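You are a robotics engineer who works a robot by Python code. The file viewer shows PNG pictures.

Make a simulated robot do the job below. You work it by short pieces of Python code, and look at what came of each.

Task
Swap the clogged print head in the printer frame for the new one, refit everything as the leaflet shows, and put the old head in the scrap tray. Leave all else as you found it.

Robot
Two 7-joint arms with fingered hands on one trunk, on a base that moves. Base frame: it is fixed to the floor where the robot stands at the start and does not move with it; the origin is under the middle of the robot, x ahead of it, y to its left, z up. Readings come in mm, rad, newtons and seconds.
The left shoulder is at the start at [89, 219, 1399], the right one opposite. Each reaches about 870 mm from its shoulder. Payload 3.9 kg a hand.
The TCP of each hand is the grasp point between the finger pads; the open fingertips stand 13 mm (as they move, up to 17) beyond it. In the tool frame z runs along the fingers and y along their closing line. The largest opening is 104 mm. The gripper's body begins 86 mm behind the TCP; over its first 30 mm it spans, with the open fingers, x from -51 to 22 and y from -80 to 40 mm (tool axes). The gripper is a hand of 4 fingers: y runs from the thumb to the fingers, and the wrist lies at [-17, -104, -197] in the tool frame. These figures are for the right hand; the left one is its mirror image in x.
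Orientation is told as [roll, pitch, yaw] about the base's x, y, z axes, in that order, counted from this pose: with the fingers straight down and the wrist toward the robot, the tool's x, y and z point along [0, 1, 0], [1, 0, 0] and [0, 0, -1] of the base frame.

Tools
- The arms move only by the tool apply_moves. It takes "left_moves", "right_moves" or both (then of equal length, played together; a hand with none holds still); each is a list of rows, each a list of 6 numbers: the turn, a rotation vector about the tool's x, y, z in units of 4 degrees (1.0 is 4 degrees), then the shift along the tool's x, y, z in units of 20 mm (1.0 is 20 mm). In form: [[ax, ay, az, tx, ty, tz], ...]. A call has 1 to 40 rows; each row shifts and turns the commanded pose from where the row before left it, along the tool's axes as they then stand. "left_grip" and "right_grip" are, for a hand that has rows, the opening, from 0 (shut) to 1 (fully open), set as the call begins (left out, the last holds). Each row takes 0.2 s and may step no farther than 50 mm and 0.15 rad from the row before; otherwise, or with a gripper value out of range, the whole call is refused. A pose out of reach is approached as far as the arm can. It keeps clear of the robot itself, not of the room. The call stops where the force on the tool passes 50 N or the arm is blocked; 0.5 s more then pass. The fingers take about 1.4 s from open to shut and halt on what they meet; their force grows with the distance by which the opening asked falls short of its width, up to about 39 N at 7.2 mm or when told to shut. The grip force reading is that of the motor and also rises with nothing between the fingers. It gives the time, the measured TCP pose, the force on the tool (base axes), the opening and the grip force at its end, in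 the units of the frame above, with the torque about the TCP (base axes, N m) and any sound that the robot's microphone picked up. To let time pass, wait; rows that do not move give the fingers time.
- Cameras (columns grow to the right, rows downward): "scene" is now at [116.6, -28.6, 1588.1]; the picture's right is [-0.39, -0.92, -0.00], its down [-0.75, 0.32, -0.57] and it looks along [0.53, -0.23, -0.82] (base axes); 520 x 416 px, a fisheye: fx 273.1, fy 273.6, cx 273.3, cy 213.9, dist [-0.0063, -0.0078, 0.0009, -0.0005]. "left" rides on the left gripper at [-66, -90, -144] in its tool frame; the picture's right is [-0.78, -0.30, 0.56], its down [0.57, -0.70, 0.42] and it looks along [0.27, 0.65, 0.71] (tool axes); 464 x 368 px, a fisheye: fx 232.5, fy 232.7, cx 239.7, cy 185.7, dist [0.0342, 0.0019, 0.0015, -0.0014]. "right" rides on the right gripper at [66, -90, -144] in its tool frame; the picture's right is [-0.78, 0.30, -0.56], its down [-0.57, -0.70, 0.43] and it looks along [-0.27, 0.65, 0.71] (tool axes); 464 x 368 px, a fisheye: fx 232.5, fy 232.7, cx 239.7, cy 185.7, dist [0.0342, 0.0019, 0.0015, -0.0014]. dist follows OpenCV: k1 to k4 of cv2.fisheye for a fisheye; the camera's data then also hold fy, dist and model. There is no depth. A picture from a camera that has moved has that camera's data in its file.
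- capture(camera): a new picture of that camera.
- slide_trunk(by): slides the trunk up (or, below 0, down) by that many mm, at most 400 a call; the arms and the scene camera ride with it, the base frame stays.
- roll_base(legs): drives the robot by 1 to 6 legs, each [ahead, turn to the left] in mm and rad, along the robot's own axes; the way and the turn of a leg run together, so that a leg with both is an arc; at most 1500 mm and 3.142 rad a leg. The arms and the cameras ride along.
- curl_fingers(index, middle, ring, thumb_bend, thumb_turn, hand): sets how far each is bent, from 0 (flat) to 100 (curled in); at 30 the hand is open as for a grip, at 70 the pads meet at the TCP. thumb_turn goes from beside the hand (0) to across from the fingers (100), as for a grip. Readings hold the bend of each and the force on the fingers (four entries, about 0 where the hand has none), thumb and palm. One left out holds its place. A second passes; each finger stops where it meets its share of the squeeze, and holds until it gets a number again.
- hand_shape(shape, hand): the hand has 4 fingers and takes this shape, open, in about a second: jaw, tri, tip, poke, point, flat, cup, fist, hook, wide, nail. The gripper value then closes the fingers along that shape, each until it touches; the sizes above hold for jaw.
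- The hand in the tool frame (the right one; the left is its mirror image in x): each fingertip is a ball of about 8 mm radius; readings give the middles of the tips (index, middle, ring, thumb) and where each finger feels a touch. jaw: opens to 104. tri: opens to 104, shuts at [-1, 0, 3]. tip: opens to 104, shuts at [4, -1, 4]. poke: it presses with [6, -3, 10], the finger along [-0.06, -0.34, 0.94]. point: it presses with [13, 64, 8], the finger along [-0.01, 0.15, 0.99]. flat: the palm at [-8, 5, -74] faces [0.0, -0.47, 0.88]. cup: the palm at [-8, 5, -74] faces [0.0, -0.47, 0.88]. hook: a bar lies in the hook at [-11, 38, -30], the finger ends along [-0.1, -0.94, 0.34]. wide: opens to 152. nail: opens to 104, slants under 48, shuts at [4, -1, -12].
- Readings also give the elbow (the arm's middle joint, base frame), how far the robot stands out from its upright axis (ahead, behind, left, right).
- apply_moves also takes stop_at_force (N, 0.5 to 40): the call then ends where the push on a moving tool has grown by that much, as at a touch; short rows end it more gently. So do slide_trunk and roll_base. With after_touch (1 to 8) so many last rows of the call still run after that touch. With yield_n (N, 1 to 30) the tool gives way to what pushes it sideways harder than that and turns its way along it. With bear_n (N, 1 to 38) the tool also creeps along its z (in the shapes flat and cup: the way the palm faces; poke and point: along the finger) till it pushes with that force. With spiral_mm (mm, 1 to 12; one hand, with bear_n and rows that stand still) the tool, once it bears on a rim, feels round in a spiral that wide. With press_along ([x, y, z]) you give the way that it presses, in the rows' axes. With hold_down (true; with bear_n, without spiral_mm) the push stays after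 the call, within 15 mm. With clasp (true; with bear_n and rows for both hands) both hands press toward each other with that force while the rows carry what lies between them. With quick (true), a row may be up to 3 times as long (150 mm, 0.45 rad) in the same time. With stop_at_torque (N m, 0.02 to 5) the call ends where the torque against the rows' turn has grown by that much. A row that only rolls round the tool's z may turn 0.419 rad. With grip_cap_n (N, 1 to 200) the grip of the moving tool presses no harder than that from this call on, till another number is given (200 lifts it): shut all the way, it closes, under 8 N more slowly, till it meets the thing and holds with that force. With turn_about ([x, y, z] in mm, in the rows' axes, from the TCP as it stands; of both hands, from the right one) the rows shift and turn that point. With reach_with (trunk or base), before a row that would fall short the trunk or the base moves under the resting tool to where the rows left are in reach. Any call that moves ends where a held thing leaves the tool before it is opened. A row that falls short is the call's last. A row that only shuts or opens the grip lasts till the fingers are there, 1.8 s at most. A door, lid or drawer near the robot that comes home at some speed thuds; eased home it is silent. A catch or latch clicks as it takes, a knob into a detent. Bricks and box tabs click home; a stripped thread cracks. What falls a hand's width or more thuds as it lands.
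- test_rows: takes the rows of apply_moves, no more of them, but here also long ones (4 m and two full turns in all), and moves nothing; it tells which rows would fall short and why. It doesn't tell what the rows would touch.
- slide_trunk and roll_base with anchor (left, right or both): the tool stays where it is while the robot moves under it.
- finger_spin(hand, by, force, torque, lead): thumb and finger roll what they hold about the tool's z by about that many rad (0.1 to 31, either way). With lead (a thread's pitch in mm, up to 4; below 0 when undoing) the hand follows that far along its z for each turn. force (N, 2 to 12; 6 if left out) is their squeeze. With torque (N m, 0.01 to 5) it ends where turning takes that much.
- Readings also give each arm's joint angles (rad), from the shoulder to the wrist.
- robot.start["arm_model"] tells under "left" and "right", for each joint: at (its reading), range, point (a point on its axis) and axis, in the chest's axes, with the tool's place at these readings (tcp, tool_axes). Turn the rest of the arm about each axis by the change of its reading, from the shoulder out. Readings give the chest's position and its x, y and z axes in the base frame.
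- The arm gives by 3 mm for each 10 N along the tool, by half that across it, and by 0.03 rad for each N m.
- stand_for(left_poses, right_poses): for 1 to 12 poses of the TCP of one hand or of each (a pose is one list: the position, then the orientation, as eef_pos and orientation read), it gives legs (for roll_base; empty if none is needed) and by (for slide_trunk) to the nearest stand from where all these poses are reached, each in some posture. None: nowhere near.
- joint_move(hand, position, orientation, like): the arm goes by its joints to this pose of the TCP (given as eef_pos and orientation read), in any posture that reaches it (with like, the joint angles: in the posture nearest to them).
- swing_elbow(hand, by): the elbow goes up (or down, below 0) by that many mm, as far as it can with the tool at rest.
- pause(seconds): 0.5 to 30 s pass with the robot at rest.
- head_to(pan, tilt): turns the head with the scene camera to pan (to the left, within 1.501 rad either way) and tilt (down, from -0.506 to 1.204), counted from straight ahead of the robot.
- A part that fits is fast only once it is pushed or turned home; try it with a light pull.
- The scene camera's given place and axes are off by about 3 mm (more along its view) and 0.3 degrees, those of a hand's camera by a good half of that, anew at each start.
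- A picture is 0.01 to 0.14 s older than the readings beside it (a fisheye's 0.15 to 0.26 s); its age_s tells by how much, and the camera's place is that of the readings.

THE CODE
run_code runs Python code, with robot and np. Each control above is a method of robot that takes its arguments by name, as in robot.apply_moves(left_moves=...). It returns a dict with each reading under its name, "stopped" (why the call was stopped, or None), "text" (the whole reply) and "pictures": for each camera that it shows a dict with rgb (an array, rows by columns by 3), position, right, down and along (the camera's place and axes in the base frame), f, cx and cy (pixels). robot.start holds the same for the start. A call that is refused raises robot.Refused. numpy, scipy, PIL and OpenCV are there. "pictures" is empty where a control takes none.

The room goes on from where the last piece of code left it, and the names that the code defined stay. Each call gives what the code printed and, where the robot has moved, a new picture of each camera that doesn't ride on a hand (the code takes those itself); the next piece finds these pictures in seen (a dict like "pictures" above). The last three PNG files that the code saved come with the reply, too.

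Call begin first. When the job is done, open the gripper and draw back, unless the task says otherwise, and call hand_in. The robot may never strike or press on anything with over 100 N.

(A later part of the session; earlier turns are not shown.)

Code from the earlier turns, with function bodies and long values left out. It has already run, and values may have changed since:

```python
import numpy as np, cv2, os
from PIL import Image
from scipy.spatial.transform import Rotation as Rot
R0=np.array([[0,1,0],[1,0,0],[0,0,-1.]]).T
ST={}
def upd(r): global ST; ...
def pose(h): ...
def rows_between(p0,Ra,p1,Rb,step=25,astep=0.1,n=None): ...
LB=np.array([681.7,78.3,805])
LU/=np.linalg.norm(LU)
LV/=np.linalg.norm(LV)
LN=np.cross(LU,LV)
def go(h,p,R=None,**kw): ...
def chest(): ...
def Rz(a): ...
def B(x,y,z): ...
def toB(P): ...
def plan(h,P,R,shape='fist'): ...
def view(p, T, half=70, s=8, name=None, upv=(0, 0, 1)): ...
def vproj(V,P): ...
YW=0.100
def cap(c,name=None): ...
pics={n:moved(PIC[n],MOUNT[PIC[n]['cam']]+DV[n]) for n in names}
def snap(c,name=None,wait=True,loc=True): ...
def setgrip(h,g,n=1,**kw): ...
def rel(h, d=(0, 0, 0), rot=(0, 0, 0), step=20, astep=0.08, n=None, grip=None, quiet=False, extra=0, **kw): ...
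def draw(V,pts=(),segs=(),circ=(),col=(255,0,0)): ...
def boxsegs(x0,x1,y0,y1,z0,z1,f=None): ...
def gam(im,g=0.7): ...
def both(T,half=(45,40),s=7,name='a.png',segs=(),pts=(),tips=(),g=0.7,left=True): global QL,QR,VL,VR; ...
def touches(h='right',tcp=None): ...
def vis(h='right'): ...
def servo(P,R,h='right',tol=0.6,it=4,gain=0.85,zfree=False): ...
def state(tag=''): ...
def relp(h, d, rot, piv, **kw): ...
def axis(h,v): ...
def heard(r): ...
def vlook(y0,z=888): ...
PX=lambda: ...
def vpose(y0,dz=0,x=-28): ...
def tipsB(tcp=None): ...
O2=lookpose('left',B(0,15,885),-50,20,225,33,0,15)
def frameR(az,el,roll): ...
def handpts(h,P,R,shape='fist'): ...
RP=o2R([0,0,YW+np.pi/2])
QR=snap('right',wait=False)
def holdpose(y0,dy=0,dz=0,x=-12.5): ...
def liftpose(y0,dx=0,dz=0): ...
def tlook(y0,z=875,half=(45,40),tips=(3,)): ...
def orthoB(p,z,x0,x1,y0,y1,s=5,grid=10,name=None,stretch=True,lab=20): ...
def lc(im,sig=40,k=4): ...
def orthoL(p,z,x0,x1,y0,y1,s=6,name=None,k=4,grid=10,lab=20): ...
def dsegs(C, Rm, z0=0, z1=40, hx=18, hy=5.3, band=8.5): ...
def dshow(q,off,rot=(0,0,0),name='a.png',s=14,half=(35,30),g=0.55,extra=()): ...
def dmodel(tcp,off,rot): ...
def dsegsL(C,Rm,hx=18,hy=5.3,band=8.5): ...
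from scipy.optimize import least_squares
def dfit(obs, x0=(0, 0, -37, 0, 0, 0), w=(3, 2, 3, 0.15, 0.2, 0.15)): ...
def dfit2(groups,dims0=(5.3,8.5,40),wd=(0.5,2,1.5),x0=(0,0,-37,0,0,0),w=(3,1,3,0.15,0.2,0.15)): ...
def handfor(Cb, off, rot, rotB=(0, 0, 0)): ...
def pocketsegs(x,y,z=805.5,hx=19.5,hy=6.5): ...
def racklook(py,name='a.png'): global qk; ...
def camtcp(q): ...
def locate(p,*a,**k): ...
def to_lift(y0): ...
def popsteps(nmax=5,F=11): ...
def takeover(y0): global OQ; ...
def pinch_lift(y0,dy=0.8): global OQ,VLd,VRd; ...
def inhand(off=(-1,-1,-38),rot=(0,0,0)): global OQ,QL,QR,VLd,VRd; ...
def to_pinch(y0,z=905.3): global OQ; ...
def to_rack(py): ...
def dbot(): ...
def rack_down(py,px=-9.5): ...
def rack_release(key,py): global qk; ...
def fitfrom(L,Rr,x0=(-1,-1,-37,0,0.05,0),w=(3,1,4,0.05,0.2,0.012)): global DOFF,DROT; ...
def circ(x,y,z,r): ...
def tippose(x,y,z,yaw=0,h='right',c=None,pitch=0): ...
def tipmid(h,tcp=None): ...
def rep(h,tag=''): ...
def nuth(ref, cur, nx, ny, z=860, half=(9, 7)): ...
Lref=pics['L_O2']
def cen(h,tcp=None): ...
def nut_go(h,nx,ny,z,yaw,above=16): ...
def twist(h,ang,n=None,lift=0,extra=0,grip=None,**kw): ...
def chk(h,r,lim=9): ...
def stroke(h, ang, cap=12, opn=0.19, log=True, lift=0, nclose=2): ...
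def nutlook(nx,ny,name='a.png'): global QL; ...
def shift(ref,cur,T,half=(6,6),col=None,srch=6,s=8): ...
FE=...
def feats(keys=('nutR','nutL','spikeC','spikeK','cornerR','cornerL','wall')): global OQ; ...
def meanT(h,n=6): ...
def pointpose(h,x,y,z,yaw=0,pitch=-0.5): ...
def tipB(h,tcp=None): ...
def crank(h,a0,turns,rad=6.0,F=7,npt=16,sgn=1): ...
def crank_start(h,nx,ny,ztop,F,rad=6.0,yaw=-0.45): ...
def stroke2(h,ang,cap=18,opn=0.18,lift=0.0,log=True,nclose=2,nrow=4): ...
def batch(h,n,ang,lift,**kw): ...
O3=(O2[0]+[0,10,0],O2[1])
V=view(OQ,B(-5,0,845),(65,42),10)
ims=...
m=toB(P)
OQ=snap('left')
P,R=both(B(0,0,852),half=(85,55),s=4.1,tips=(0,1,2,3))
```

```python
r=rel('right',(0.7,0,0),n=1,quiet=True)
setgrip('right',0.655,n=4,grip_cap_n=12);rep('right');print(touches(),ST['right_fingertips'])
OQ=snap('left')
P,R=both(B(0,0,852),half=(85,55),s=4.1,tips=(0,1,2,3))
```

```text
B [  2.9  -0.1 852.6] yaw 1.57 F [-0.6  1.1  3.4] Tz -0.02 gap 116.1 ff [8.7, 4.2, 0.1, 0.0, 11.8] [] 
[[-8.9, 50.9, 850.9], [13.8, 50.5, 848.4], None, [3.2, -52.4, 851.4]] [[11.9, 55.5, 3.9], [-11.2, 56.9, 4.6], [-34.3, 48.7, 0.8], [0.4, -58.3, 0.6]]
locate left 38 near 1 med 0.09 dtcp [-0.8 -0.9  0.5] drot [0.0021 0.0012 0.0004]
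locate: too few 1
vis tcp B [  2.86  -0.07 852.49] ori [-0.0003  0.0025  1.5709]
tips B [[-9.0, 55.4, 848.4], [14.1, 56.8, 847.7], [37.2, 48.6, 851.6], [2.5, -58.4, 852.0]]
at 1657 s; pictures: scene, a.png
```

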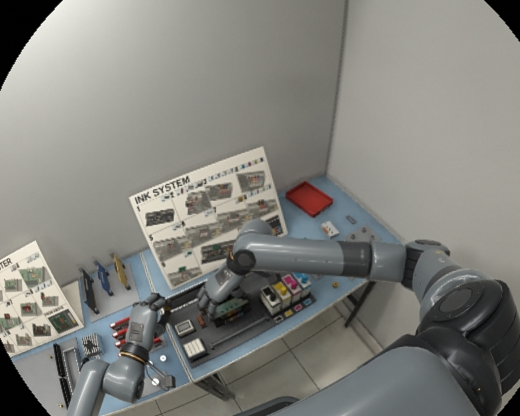

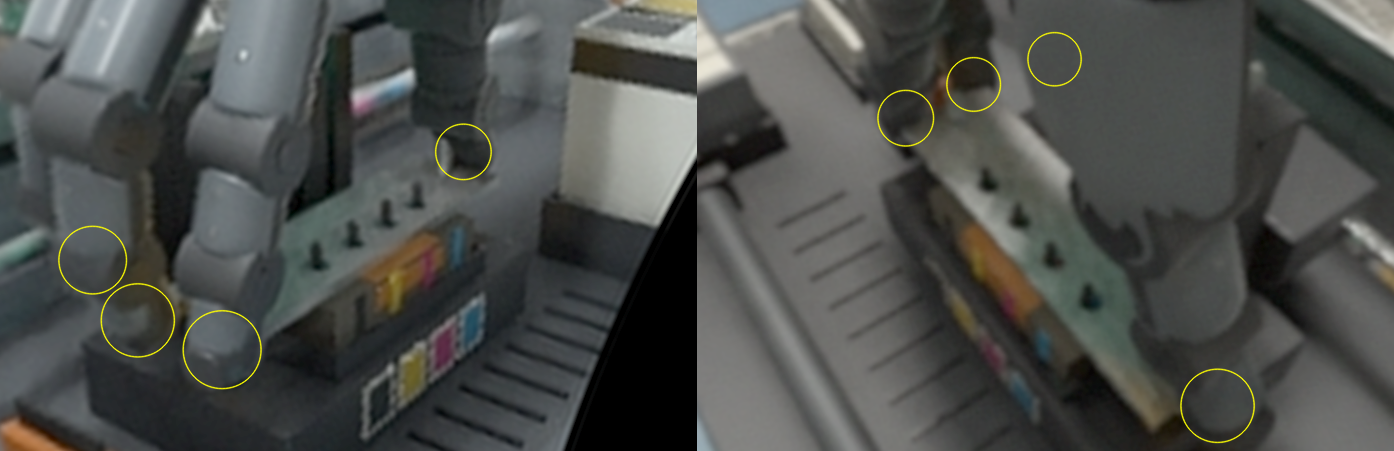

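```python
setgrip('right',0.75,n=2)
r=rel('right',(-1,0,-2.3),rot=(0.028,0,0),n=2,extra=1,quiet=True)
setgrip('right',0.66,n=4,grip_cap_n=12);rep('right');print(touches(),ST['right_fingertips'])
P,R=pose('right');print([toB(P+R@np.array(t)).round(1).tolist() for t in ST['right_fingertips']])
```

```text
B [  1.9  -1.4 849.6] yaw 1.57 F [-0.4 -1.2  2.3] Tz -0.04 gap 100.0 ff [3.8, 4.5, 0.1, 0.0, 9.2] [] 
[[-9.5, 50.9, 849.5], [13.3, 51.5, 848.1], None, [1.6, -52.2, 848.5]] [[11.8, 59.1, 3.3], [-11.1, 59.0, 3.5], [-34.5, 52.8, 0.2], [0.5, -58.7, 2.2]]
[[-9.7, 57.8, 847.9], [13.2, 57.7, 847.8], [36.6, 51.3, 850.9], [1.2, -60.0, 845.8]]
at 1661 s; pictures: scene
```

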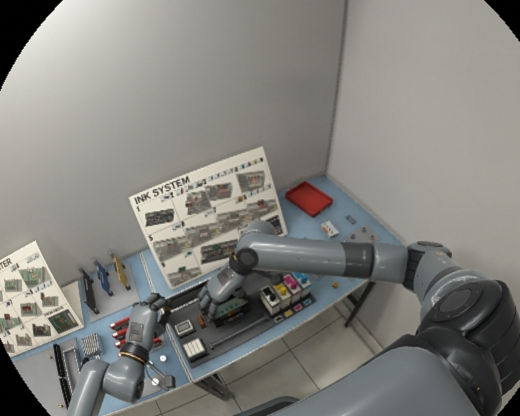

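```python
PLSEAT=(pose('right')[0].copy(),pose('right')[1].copy());qPL0=cap('right')
r=rel('right',(0,0.5,6),n=5,stop_at_force=6);print(touches())
if not r['stopped']:
    r=rel('right',(0,0,12),n=6,stop_at_force=5);print(touches())
OQ=snap('left')
P,R=both(B(0,0,860),half=(85,55),s=4.1,tips=())
```

```text
right B [  2.3  -0.  853.3] ori [-0.001 -0.03   1.568] F [ 0.3  0.8 -0.4] T [-0.05  0.08  0.02] gap 99.9 gf 4.7 ff [0.7, 3.6, 0.1, 0.0, 3.3, 0.0] stop: None
   >> right joints allow a turn about the tool's z of: [2.618, -2.967]
[[-8.8, 51.4, 850.9], [13.8, 50.8, 850.5], None, [2.3, -53.1, 849.5]]
right B [  2.2   1.3 863.9] ori [ 0.    -0.031  1.569] F [0.5 0.3 1.3] T [-0.03 -0.02  0.01] gap 95.1 gf 0.1 ff [0.0, 0.0, 0.1, 0.1, 0.0, 0.0] stop: stopped in row 6 (right hand): the held thing left the tool; the commanded pose is now the measured one
   >> right joints allow a turn about the tool's z of: [2.618, -2.967]
   >> stopped in row 6 (right hand): the held thing left the tool; the commanded pose is now the measured one
[[-9.0, 52.7, 861.6], [13.6, 52.1, 861.2], None, [2.3, -51.8, 860.1]]
locate left 37 near 1 med 0.07 dtcp [-0.6 -0.9  0.5] drot [0.0017 0.0009 0.0003]
locate right 2 near 0 med 0.26 dtcp [-0.6 -0.  -0. ] drot [ 0.0028  0.0004 -0.0014]
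vis tcp B [  1.73   2.19 864.18] ori [ 0.0008 -0.0347  1.5674]
at 1665 s; pictures: scene, a.png
```

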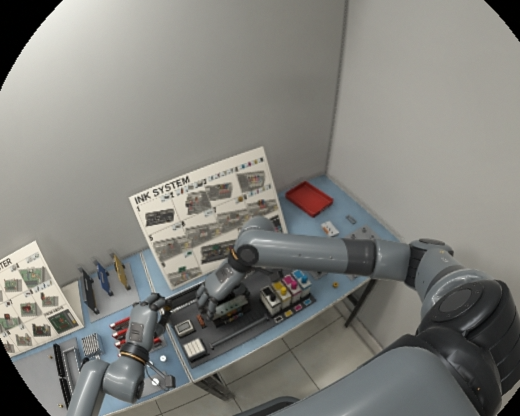

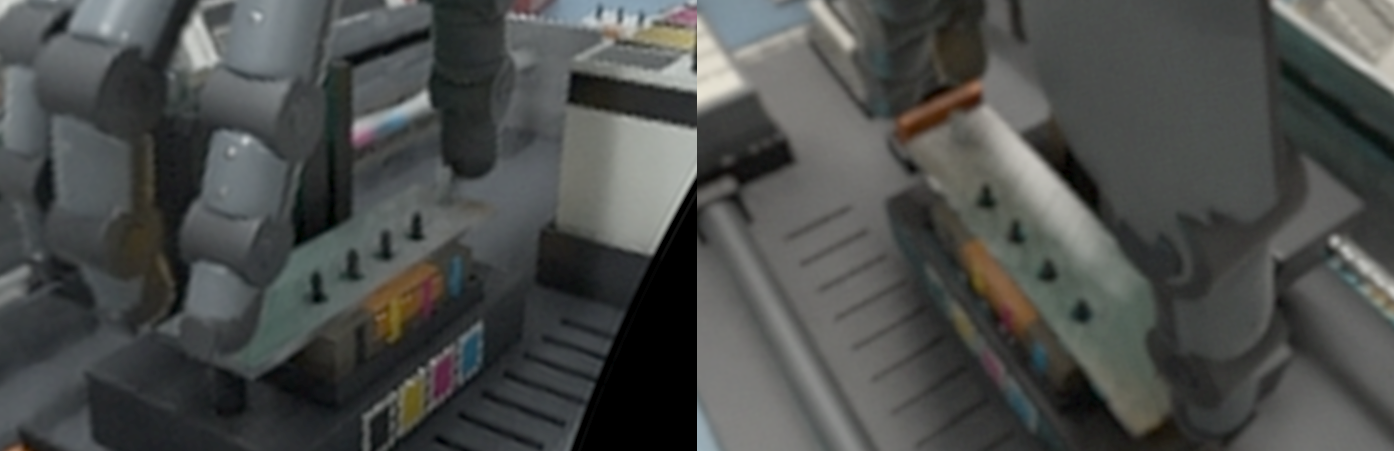

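```python
setgrip('right',0.76,n=2)
r=go('right',PLSEAT[0]+Rz(YW)@[0,0.8,-1.2],PLSEAT[1],step=4,stop_at_force=3)
setgrip('right',0.57,n=5,grip_cap_n=14);rep('right');print(touches(),ST['right_fingertips'])
r=rel('right',(0,0,3),n=3,stop_at_force=7,quiet=True);rep('right');print(touches(),ST['right_fingertips'])
r=rel('right',(0,0,3),n=3,stop_at_force=7,quiet=True);rep('right');print(touches(),ST['right_fingertips'])
OQ=snap('left')
P,R=both(B(0,0,856),half=(85,55),s=4.1,tips=())
```

```text
right t 1671.9 pos [544.1, -65.3, 848.4] ori [0.001, -0.033, 1.669] F [0.1, -0.9, 0.3] T [0.01, -0.01, 0.02] gap 111.6 gf 0.1 stopped None
 B [  1.   -1.  850.4] yaw 1.57 F [-0.7  0.3  3.8] Tz -0.05 gap 100.2 ff [10.0, 5.1, 0.0, 0.1, 13.5] [] 
[[-11.3, 51.7, 848.1], [12.6, 51.6, 848.4], None, [0.7, -51.8, 847.8]] [[11.9, 58.5, 3.2], [-12.0, 57.9, 4.0], [-33.8, 51.1, 0.6], [-1.5, -57.6, 1.4]]
 B [  0.7  -1.5 852.2] yaw 1.57 F [-1.3  0.9  1.3] Tz -0.07 gap 100.1 ff [9.5, 5.0, 0.1, 0.1, 12.8] [] 
[[-10.8, 50.4, 849.4], [11.6, 51.4, 850.3], None, [0.9, -53.5, 849.6]] [[11.8, 56.6, 3.4], [-12.0, 57.9, 4.0], [-33.8, 51.1, 0.6], [0.2, -57.7, 1.1]]
 B [  1.9  -3.5 858.1] yaw 1.57 F [ 0.2 -4.7  6.9] Tz -0.07 gap 95.3 ff [7.5, 4.3, 0.0, 0.1, 11.9] [] stopped in row 3 (right hand): the force on the tool changed by as much as was asked; the commanded pose now lies on the row's line, as far along as the tool got
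[[-9.5, 44.5, 849.0], [13.6, 52.3, 848.1], None, [1.8, -50.0, 851.4]] [[11.4, 48.5, 6.3], [-11.4, 54.0, 4.3], [-34.2, 48.8, -0.5], [0.5, -53.4, 3.3]]
locate left 39 near 2 med 0.08 dtcp [-0.6 -0.5  0.3] drot [0.0016 0.0019 0.0017]
locate: too few 1
vis tcp B [  2.31  -3.76 857.66] ori [-0.0033 -0.0403  1.567 ]
at 1677 s; pictures: scene, a.png
```

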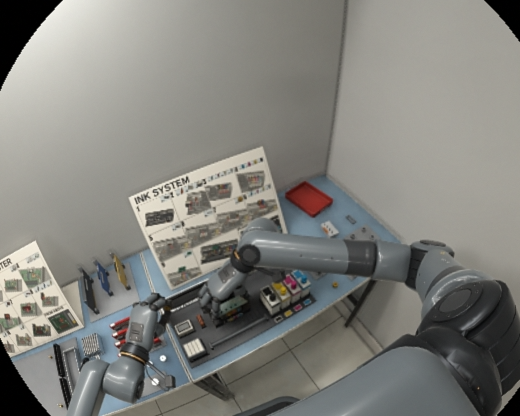

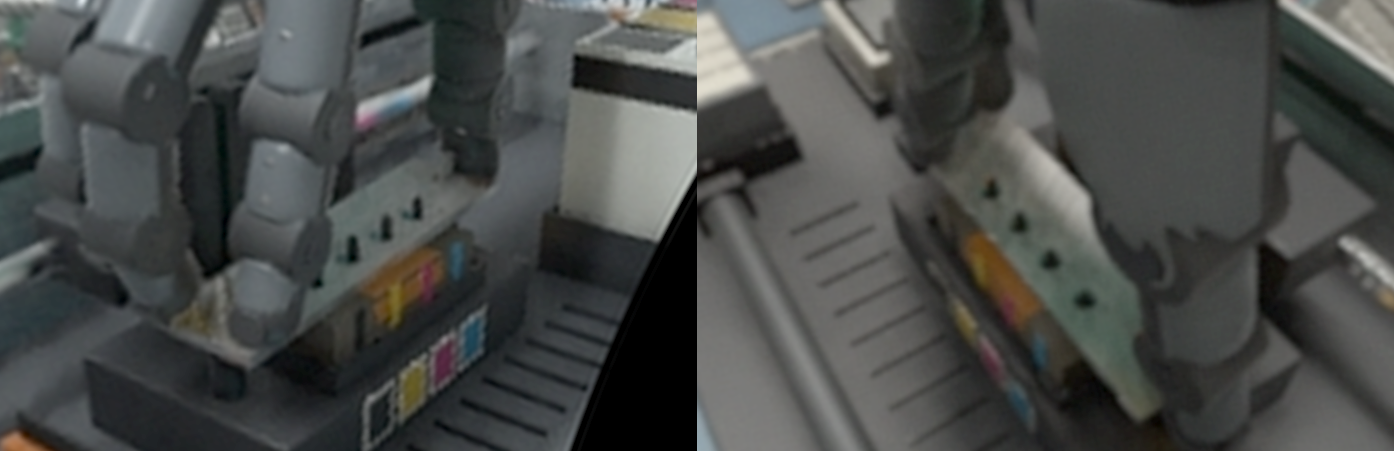

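```python
setgrip('right',0.76,n=3);rep('right')
r=go('right',PLSEAT[0]+Rz(YW)@[0,0.8,2],PLSEAT[1],step=4,stop_at_force=3,quiet=True)
r=go('right',PLSEAT[0]+Rz(YW)@[0,0.8,-6.5],PLSEAT[1],step=3,stop_at_force=3)
def tipsall(h='right'):
    P,R=pose(h);return [toB(P+R@np.array(t)).round(1).tolist() for t in ST[h+'_fingertips']]
print(tipsall())
setgrip('right',0.57,n=6,grip_cap_n=9);rep('right');print(touches(),'\n',tipsall())
OQ=snap('left')
P,R=both(B(0,0,856),half=(85,55),s=4.1,tips=())
```

```text
B [  2.4  -6.4 860. ] yaw 1.57 F [-0.3 -0.5 -1.4] Tz 0.01 gap 116.0 ff [0.0, 0.0, 0.0, 0.0, 0.0] [] 
right t 1682.0 pos [544.1, -63.8, 841.9] ori [0.001, -0.026, 1.666] F [-0.7, -0.3, -0.3] T [-0.01, 0.02, -0.03] gap 115.8 gf 0.0 stopped None
[[-12.9, 64.0, 844.1], [11.0, 65.2, 842.0], [36.0, 64.9, 845.6], [-0.8, -65.6, 842.4]]
 B [  0.8   0.1 844.3] yaw 1.57 F [-0.7 -0.   3.1] Tz -0.03 gap 102.3 ff [9.0, 3.5, 0.0, 0.0, 12.0] [] 
[[-10.8, 52.5, 849.7], [11.4, 51.8, 846.3], None, [-1.0, -52.0, 849.2]] 
 [[-10.6, 58.7, 842.4], [12.4, 55.7, 841.4], [34.9, 49.1, 845.7], [0.1, -60.5, 842.4]]
locate left 40 near 1 med 0.08 dtcp [ 1.  -0.6  1.8] drot [0.0014 0.0024 0.0008]
locate: too few 1
vis tcp B [  0.92   0.81 844.05] ori [ 0.0011 -0.0221  1.5655]
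at 1685 s; pictures: scene, a.png
```

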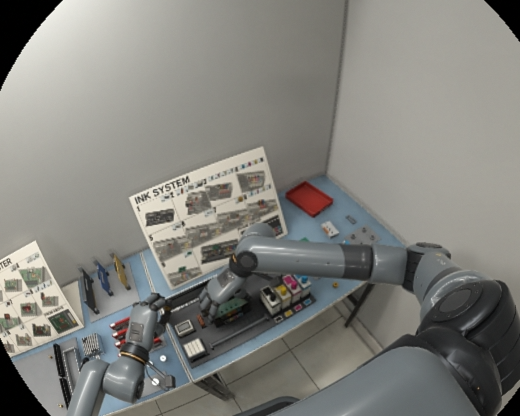

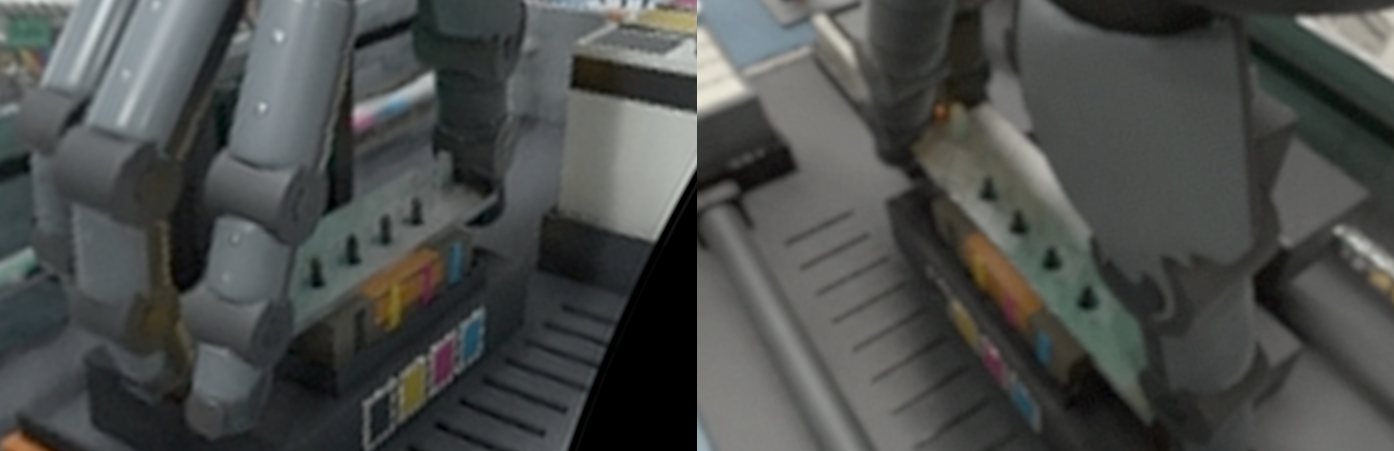

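```python
PLSEAT2=(pose('right')[0].copy(),pose('right')[1].copy());qPL0=cap('right')
for i in range(5):
    r=rel('right',(0,0,3.5),n=3,stop_at_force=7,quiet=True);rep('right');print('   ',ST['right_touch'])
    if r['stopped'] or ST['right_finger forces'][4]<4: break
OQ=snap('left')
P,R=both(B(0,0,860),half=(85,55),s=4.1,tips=())
```

```text
B [  0.7   0.7 847.1] yaw 1.57 F [-1.7  0.4  0.3] Tz 0.01 gap 103.1 ff [8.1, 2.8, 0.0, 0.0, 10.5] [] 
    [[11.6, 51.9, -4.6], [-11.3, 52.5, -2.4], None, [1.8, -52.5, -4.3]]
 B [ -0.5  -0.  848.9] yaw 1.56 F [-1.3 -0.1  1.1] Tz -0.02 gap 98.8 ff [7.0, 3.1, 0.0, 0.1, 9.7] [] 
    [[12.7, 51.3, -4.2], [-11.7, 52.1, -1.3], None, [0.1, -51.7, -1.6]]
 B [  0.4   0.4 852.7] yaw 1.57 F [-0.9  0.5  0.9] Tz 0.01 gap 98.8 ff [6.7, 2.6, 0.0, 0.1, 8.5] [] 
    [[12.4, 51.6, -2.9], [-10.7, 50.9, -2.4], None, [-0.1, -53.2, 3.7]]
 B [ -0.7   1.4 858.1] yaw 1.56 F [-1.5  3.4  3.6] Tz -0.05 gap 94.4 ff [6.6, 1.8, 0.0, 0.0, 7.5] [] 
    [[11.6, 50.5, -3.6], [-11.2, 49.5, -2.9], None, [-0.9, -49.8, 3.2]]
 B [ -0.6   0.2 860.3] yaw 1.56 F [-2.   2.6 -1.2] Tz -0.05 gap 90.2 ff [6.0, 1.9, 0.1, 0.0, 5.9] [] 
    [[11.9, 48.7, -3.0], [-11.3, 49.7, -2.8], None, [-1.5, -47.7, 2.5]]
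locate left 36 near 1 med 0.07 dtcp [ 1.1 -0.7  1.8] drot [0.0011 0.0024 0.0006]
locate: too few 1
vis tcp B [  0.96   0.69 859.76] ori [ 0.0029 -0.0256  1.564 ]
at 1691 s; pictures: scene, a.png
```

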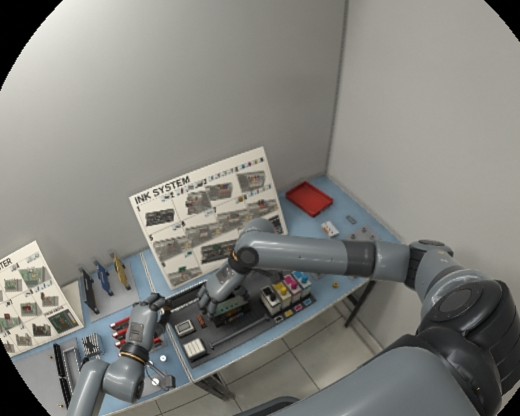

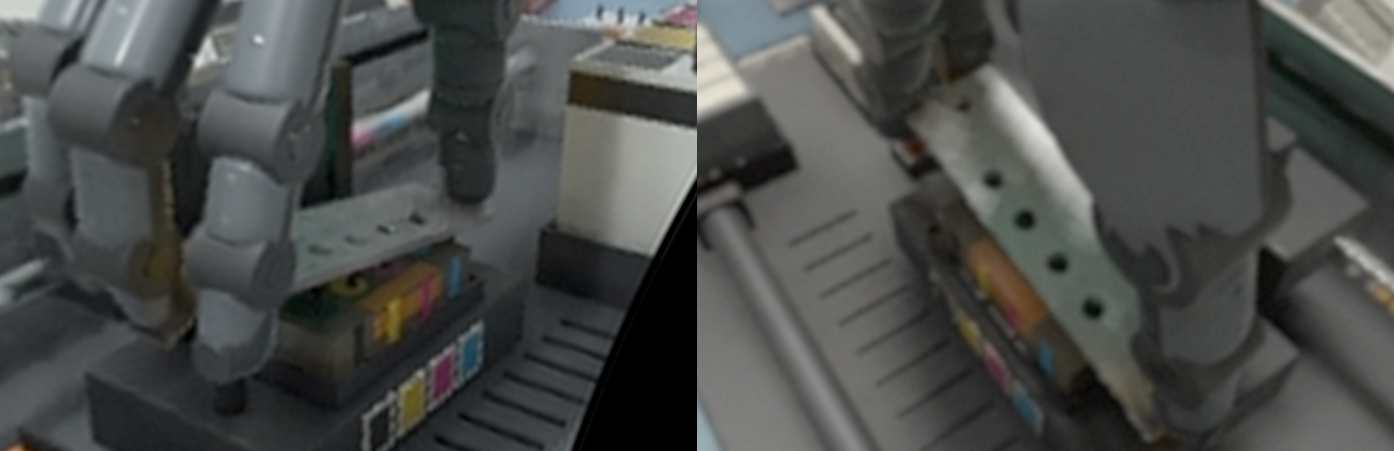

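```python
print(touches(),tipsall())
r=rel('right',(0,0,-7),n=7,stop_at_force=3);rep('right');print(touches())
OQ=snap('left')
P,R=both(B(0,0,856),half=(85,55),s=4.1,tips=())
```

```text
[[-12.3, 49.5, 864.5], [11.1, 50.2, 864.6], None, [0.7, -47.0, 857.0]] [[-12.8, 55.9, 857.9], [11.1, 53.9, 858.2], [33.4, 49.3, 861.8], [-1.6, -53.7, 856.0]]
right B [ -0.8   0.5 859.4] ori [ 0.002 -0.023  1.562] F [-2.8  1.8  2.1] T [-0.07  0.04 -0.17] gap 93.4 gf 8.6 ff [5.7, 1.6, 0.1, 0.0, 6.1, 0.1] stop: stopped in row 5 (right hand): the force on the tool changed by as much as was asked; the commanded pose now lies on the row's line, as far along as the tool got
   >> right joints allow a turn about the tool's z of: [2.618, -2.967]
   >> stopped in row 5 (right hand): the force on the tool changed by as much as was asked; the commanded pose now lies on the row's line, as far along as the tool got
 B [ -0.8   0.5 859.4] yaw 1.56 F [-2.8  1.8  2.1] Tz -0.17 gap 93.4 ff [5.7, 1.6, 0.1, 0.0, 6.1] [] stopped in row 5 (right hand): the force on the tool changed by as much as was asked; the commanded pose now lies on the row's line, as far along as the tool got
[[-12.2, 49.8, 863.3], [10.2, 50.2, 864.2], None, [1.2, -47.6, 857.8]]
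locate left 37 near 1 med 0.08 dtcp [ 1.2 -0.9  1.8] drot [0.0015 0.0026 0.0005]
locate right 2 near 1 med 0.02 dtcp [-2.6  0.5 -0.3] drot [ 0.0001  0.0023 -0.0027]
vis tcp B [ -1.87   1.53 860.23] ori [ 0.0031 -0.0261  1.561 ]
at 1694 s; pictures: scene, a.png
```

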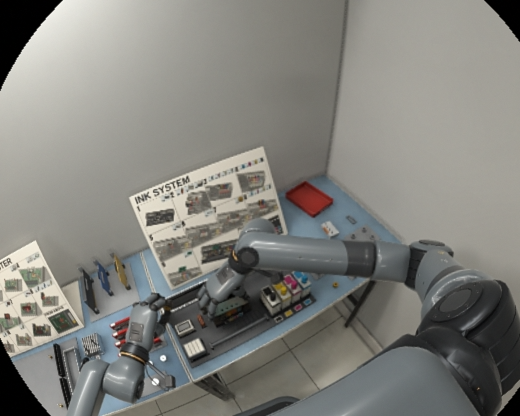

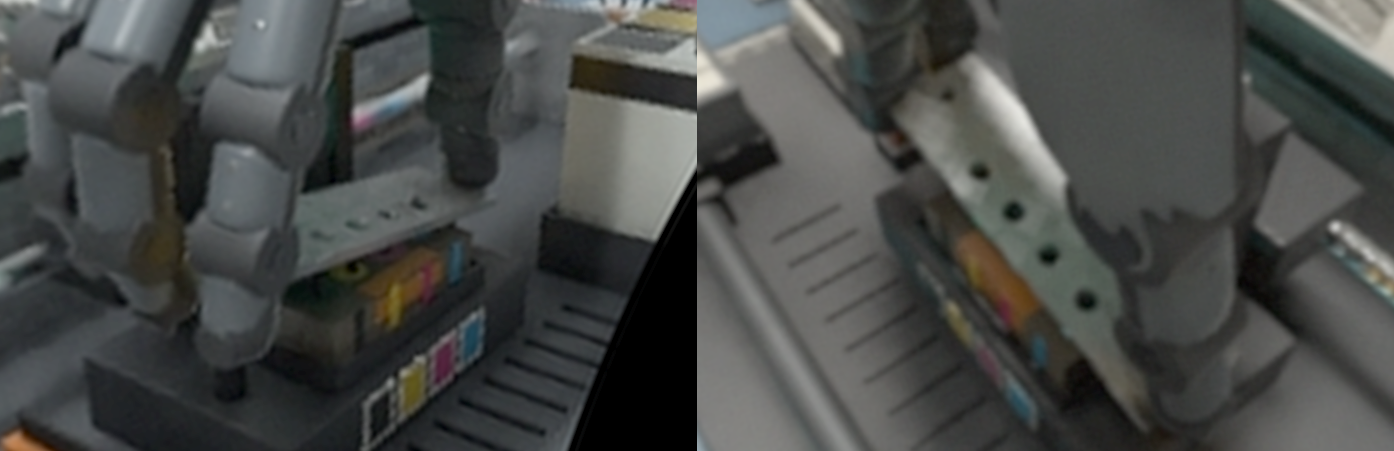

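```python
r=rel('right',(1,0,1.5),n=1,quiet=True)
r=setgrip('right',0.66,n=3);rep('right')
r=setgrip('right',0.74,n=3);rep('right')
r=rel('right',(0,0,50),n=5,stop_at_force=5,quiet=True)
OQ=snap('left')
P,R=both(B(0,0,856),half=(70,45),s=5,tips=())
```

```text
B [ -0.1   0.8 860. ] yaw 1.56 F [ 0.5 -0.  -0.2] Tz 0.01 gap 99.7 ff [0.1, 0.3, 0.1, 0.1, 0.0] [] 
 B [ -0.2   1.  860. ] yaw 1.56 F [-0.3  0.5 -0.2] Tz -0.01 gap 112.9 ff [0.1, 0.1, 0.0, 0.1, 0.1] [] 
locate left 25 near 1 med 0.08 dtcp [ 1.2 -0.5  1.6] drot [0.0003 0.0025 0.0001]
locate right 6 near 0 med 0.2 dtcp [0.3 0.5 0. ] drot [ 0.0017 -0.0014 -0.0014]
vis tcp B [  0.64   0.27 909.42] ori [ 0.0011 -0.0282  1.572 ]
at 1701 s; pictures: scene, a.png
```

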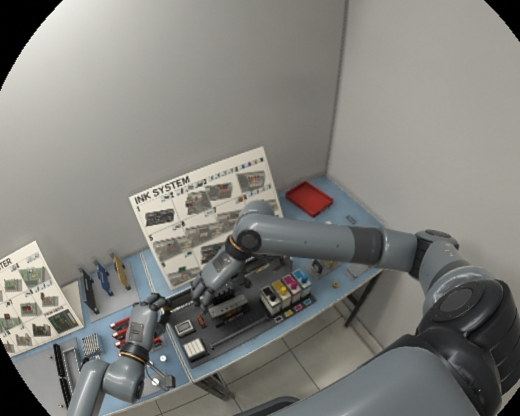

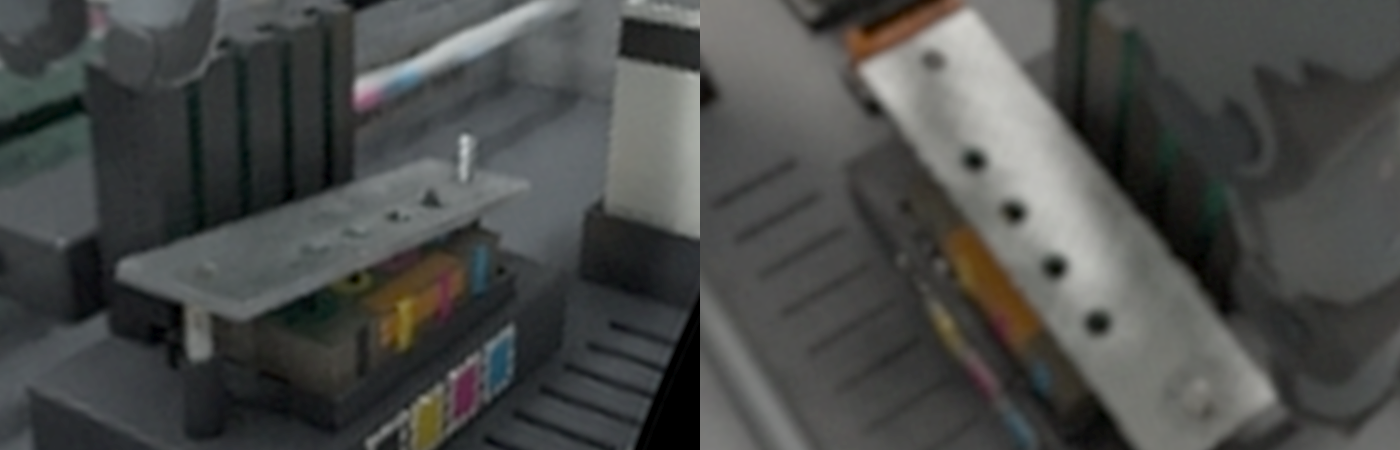

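```python
r=rel('right',(0,0,40),n=3,quiet=True)
Rs=Rz(YW+0.62)@R0
r=go('right',B(-20,15,950),Rs,step=15,quiet=True)
setgrip('right',0.68,n=2)
def profile(name,half=(80,55),s=8):
    global OQ
    OQ=snap('left');P,R=vis()
    V=view(OQ,P+R@[0,0,-25],half,s);V['im']=gam(V['im'],0.7)
    draw(V,circ=[(P+R@np.array(ST['right_fingertips'][i]),6.8) for i in (0,3)],col=(255,255,0))
    draw(V,segs=[(P+R@[0,-52,12],P+R@[0,-52,-30]),(P+R@[12,52,12],P+R@[12,52,-30])])
    Image.fromarray(V['im']).save(name);print(ST['right_fingertips'],ST['right_bend'])
profile('a.png')
```

```text
locate left 43 near 1 med 0.1 dtcp [ 1.1 -0.6  1.6] drot [0.0006 0.0023 0.0003]
[[11.6, 53.7, 3.9], [-11.3, 59.8, 4.3], [-35.3, 60.2, -0.4], [1.1, -59.8, 1.3]] [33.0, 30.0, 30.0, 32.0, 98.0]
at 1707 s; pictures: scene, a.png
```

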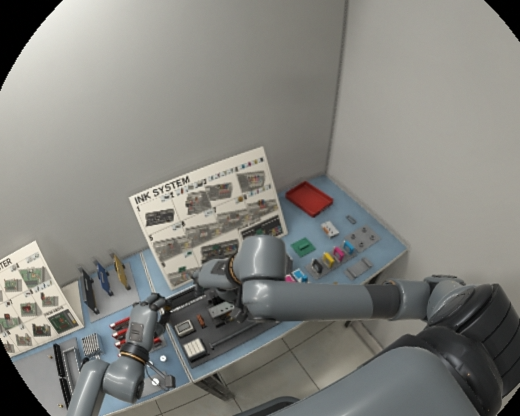

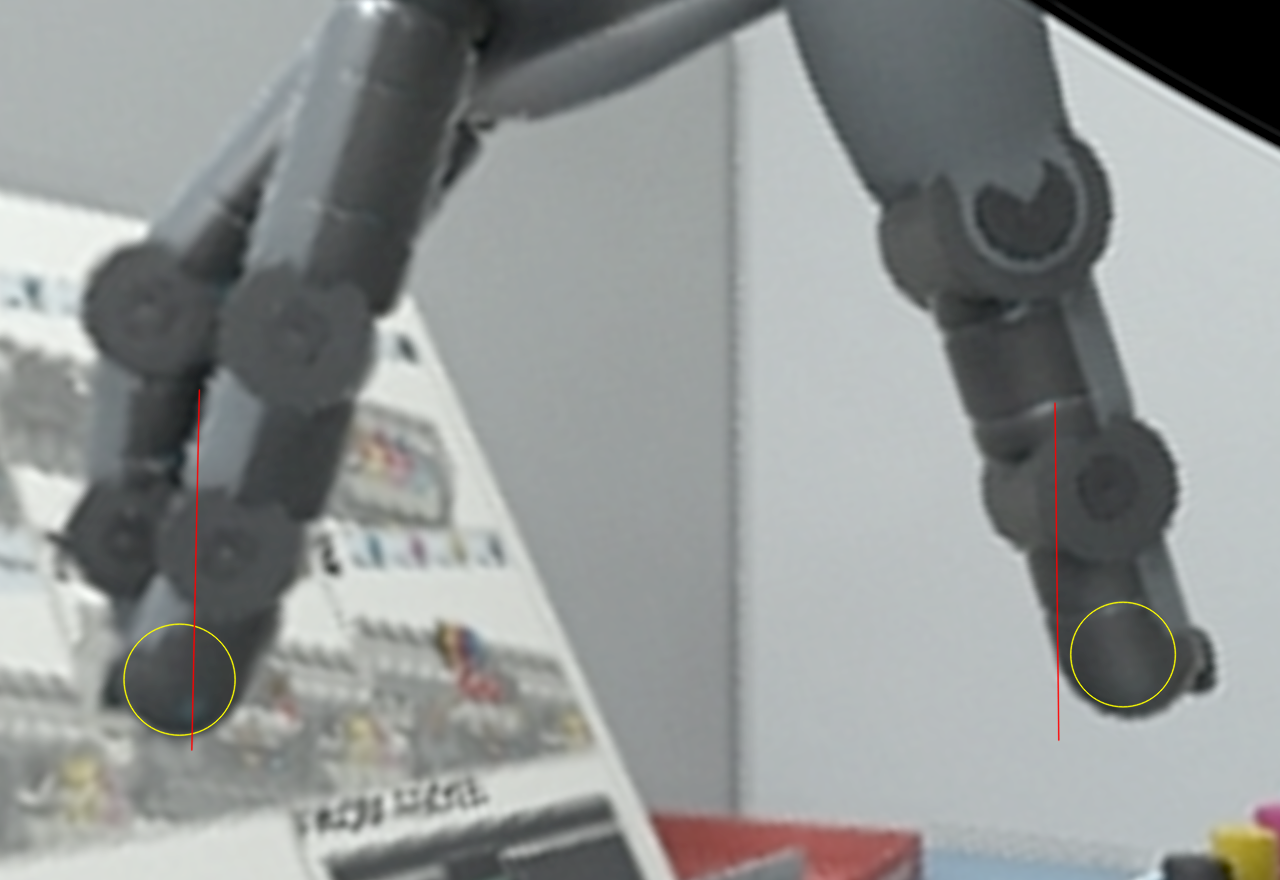

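```python
PL={'BL':(14.2,52,0),'FL':(-14.2,52,0),'FR':(-14.2,-52,0),'BR':(14.2,-52,0),'hL':(0,45,0),'hR':(0,-45,0),'sK':(-5.8,21,0),'sY':(-5.8,7,0),'sM':(-5.8,-7,0),'sC':(-5.8,-21,0)}
def pfit(obs,x0,w=(5,5,8,0.2,0.2,0.2)):
    x0=np.array(x0,float)
    def res(x):
        C=B(*x[:3]);Rm=Rz(YW)@Rot.from_rotvec(x[3:]).as_matrix();o=[]
        for V,D in obs:
            for k,px in D.items(): o+=list((np.array(vproj(V,C+Rm@np.array(PL[k],float)))-px)/V['s'])
        return np.r_[np.array(o)/0.4,(x-x0)/np.array(w)]
    s=least_squares(res,x0);print('plate',s.x[:3].round(2),s.x[3:].round(3),'res',(s.fun[:-6]*0.4).round(1));return s.x
def psegs(x):
    C=B(*x[:3]);Rm=Rz(YW)@Rot.from_rotvec(x[3:]).as_matrix();f=lambda v:C+Rm@np.array(v,float)
    return boxsegs(-14.2,14.2,-52,52,0,0,f),[f(PL[k]) for k in('hL','hR','sK','sY','sM','sC')]
xp=pfit([(VL,{'BL':(118,262),'FL':(245,303),'FR':(530,182),'BR':(432,160),'hL':(205,268)}),(VR,{'BL':(268,8),'FL':(160,65),'BR':(585,405),'hL':(232,60),'sK':(273,160),'sY':(313,211),'sM':(354,266),'sC':(397,322)})],(1,0,856,0.13,0,0))
Rpi=lambda d,roll=0:Rz(YW)@Rot.from_rotvec([roll,0,0]).as_matrix()@Rz(np.pi+d)@R0
cp,cR=chest()
P=B(1,36,866);plan('right',P,Rpi(0.2,0.13),'jaw')
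p0,Ra=pose('right');rows=rows_between(p0,Ra,B(0,10,985),Rz(YW+2.0)@R0,45,0.14)+rows_between(B(0,10,985),Rz(YW+2.0)@R0,B(1,30,960),Rpi(0.2),45,0.14)+rows_between(B(1,30,960),Rpi(0.2),P,Rpi(0.2,0.13),45,0.14)
print(robot.test_rows(right_moves=rows)['text'][:300]);print(toB(LB),LU,LV,LN)
```

```text
plate [  0.69  -1.78 857.31] [0.143 0.036 0.025] res [-0.4 -0.3 -0.5 -0.6  0.6 -0.3 -1.  -0.4 -0.1  0.3  0.5  0.1 -0.7  0.6 -1.5 -1.2  0.2  0.4  0.3  0.2  0.2  0.6  0.2  0.5  0.1  0.6]
[541. -28. 866.] [-0.13  0.03 -2.84] ('carr', 0) ik 0.0 [ 1.23  0.49 -1.52  1.45  1.89 -1.54 -2.35] mg 0.47 6 elb [ 463. -272. 1218.]
every row is in reach
right fingertips at the last pose, as now bent (base frame): [[493.0, -56.0, 859.0], [480.0, -36.0, 861.0], [473.0, -14.0, 868.0], [598.0, -11.0, 866.0]]
[151.29423065 127.56300559 805.        ] [ 0.12131943 -0.99261352  0.        ] [0.51216304 0.0625977  0.85660408] [-0.85027679 -0.10392272  0.51597428]
at 1707 s; pictures: scene
```

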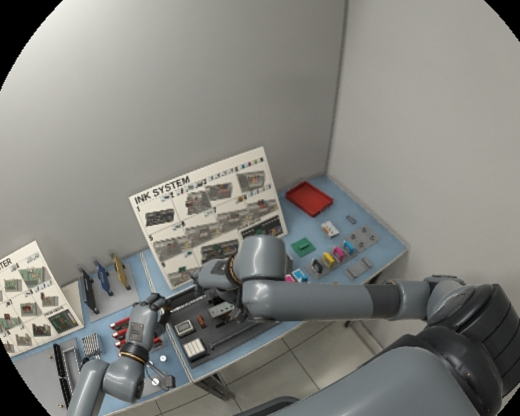

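```python
r=go('right',B(0,10,985),Rz(YW+2.0)@R0,step=20,astep=0.12,quiet=True)
r=upd(robot.hand_shape(shape='tri',hand='right'));setgrip('right',0.38,n=2)
DL=0.24
r=go('right',B(0.3,37.5,960),Rpi(DL),step=20,astep=0.1,quiet=True)
r=go('right',B(0.3,37.5,905),Rpi(DL),step=10,stop_at_force=3);print(tipsall())
OQ=snap('left')
P,R=both(B(0,30,880),half=(60,50),s=5.8,tips=(0,1,3),segs=psegs(xp)[0])
Image.fromarray(gam(QR['rgb'],0.7)).resize((928,736),Image.LANCZOS).save('b.png')
```

```text
right t 1718.8 pos [541.7, -24.1, 904.0] ori [0.003, 0.002, -2.797] F [-0.7, -0.5, 0.5] T [-0.01, -0.03, 0.0] gap 39.7 gf 0.0 stopped None
[[-22.2, 25.1, 900.1], [-28.8, 43.9, 900.7], [0.5, 71.7, 957.3], [29.8, 47.5, 901.2]]
locate left 25 near 1 med 0.09 dtcp [ 1.  -0.6  1.7] drot [0.001  0.0022 0.0005]
locate right 2 near 2 med 0.54 dtcp [-2.1  1.7 -0.2] drot [ 0.0006  0.0005 -0.0051]
vis tcp B [ -0.07  37.74 904.93] ori [ 0.0031  0.0028 -2.902 ]
tips B [[-24.1, 23.3, 901.0], [-30.6, 42.1, 901.6], [28.0, 45.4, 902.1]]
at 1720 s; pictures: scene, a.png, b.png
```

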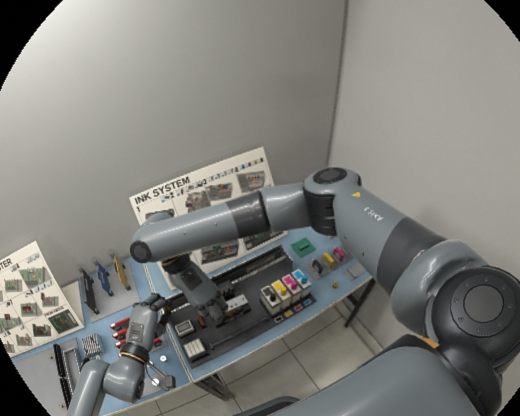

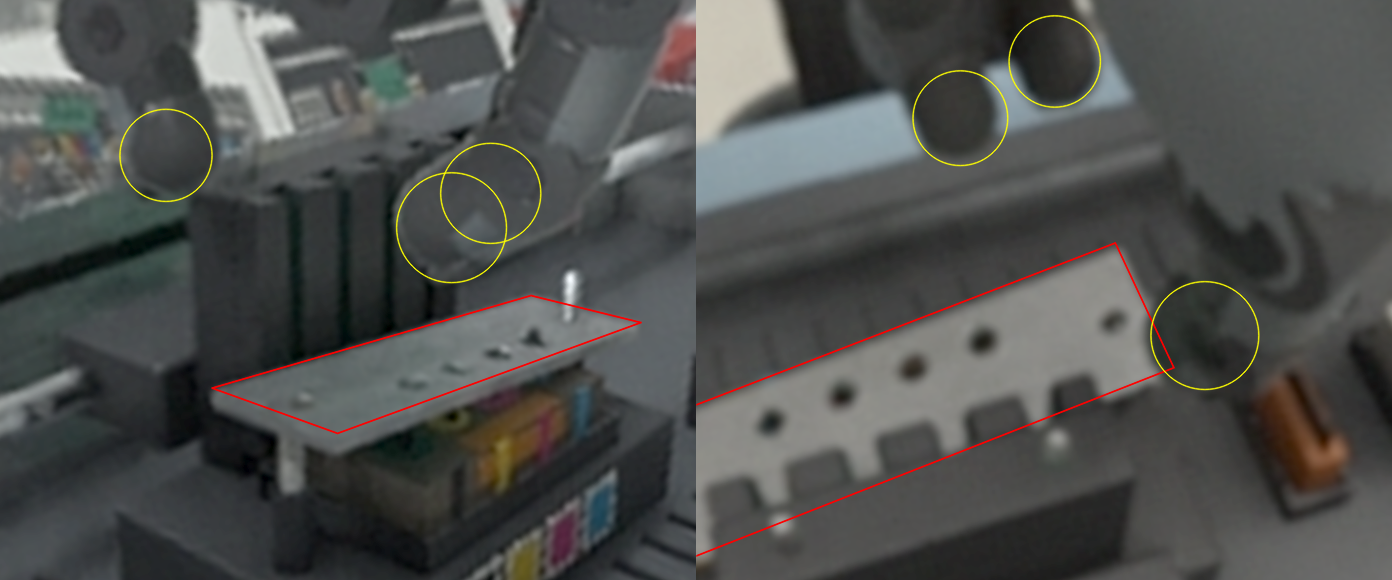

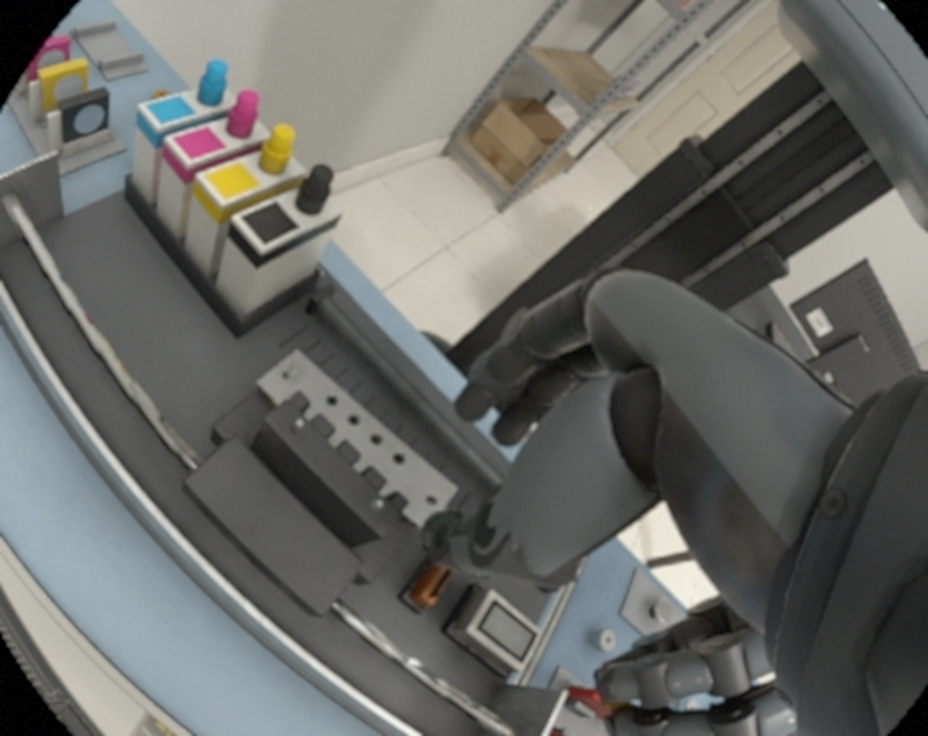

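```python
r=go('right',B(0.3,36,875),Rpi(DL),step=5,stop_at_force=2.5);print(touches() if r['stopped'] else '')
if not r['stopped']:
    r=go('right',B(0.3,36,862.3),Rpi(DL),step=3,stop_at_force=2.5);print(touches() if r['stopped'] else '')
print(tipsall())
OQ=snap('left')
P,R=both(B(0,30,865),half=(50,40),s=7,tips=(0,1,3),segs=psegs(xp)[0])
```

```text
right t 1721.5 pos [539.2, -29.8, 875.2] ori [-0.002, -0.003, -2.807] F [0.2, 0.7, -0.6] T [0.0, 0.0, 0.02] gap 39.7 gf 0.1 stopped None

right t 1723.0 pos [541.8, -25.9, 862.3] ori [0.001, -0.002, -2.803] F [-0.8, 0.9, -0.3] T [-0.01, 0.03, 0.02] gap 39.7 gf 0.1 stopped None

[[-22.4, 23.4, 858.5], [-28.8, 42.3, 859.1], [0.8, 69.9, 915.7], [29.8, 45.5, 859.3]]
locate left 18 near 1 med 0.06 dtcp [ 1.1 -0.6  1.7] drot [0.0018 0.0019 0.0008]
locate right 2 near 2 med 0.69 dtcp [-0.6 -1.   0.7] drot [-0.0013 -0.0001 -0.0022]
vis tcp B [  0.12  36.68 861.93] ori [ 0.0016 -0.0018 -2.9038]
tips B [[-24.0, 22.3, 858.1], [-30.4, 41.1, 858.8], [28.2, 44.3, 859.0]]
at 1724 s; pictures: scene, a.png
```

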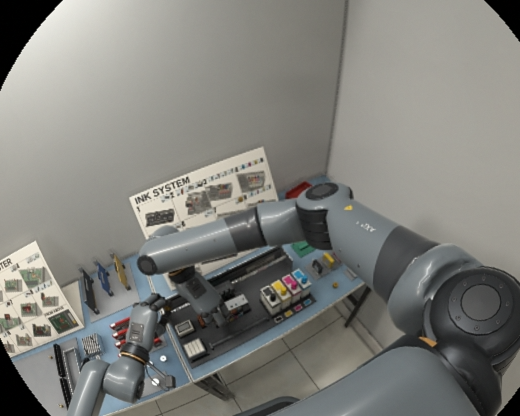

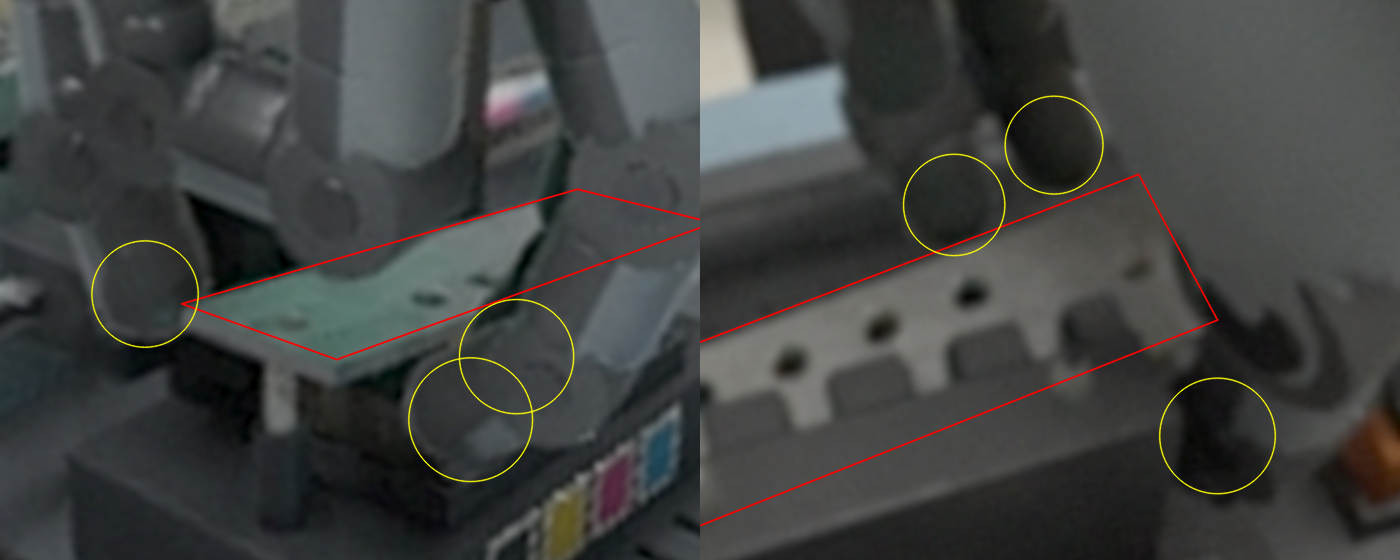

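```python
setgrip('right',0.3,n=1)
setgrip('right',0.0,n=6,grip_cap_n=9);rep('right');print(touches(),'\n',tipsall())
OQ=snap('left')
P,R=both(B(0,25,862),half=(50,40),s=7,tips=(),segs=psegs(xp)[0])
```

```text
B [  1.6  37.9 862.5] yaw -2.9 F [-0.9  0.1  0.1] Tz 0.01 gap 0.1 ff [0.0, 2.3, 0.0, 0.1, 0.2] [] 
[None, [0.8, 45.2, 859.1], None, None] 
 [[-0.7, 30.7, 858.3], [-5.8, 47.7, 858.2], [0.2, 68.3, 923.6], [9.5, 39.7, 860.3]]
locate left 19 near 1 med 0.1 dtcp [ 1.  -0.6  1.9] drot [0.0019 0.0026 0.0002]
locate right 2 near 2 med 0.69 dtcp [-0.6 -1.   0.7] drot [-0.0013 -0.0001 -0.0022]
vis tcp B [ -0.19  36.7  862.04] ori [ 0.0017 -0.002  -2.9033]
at 1729 s; pictures: scene, a.png
```

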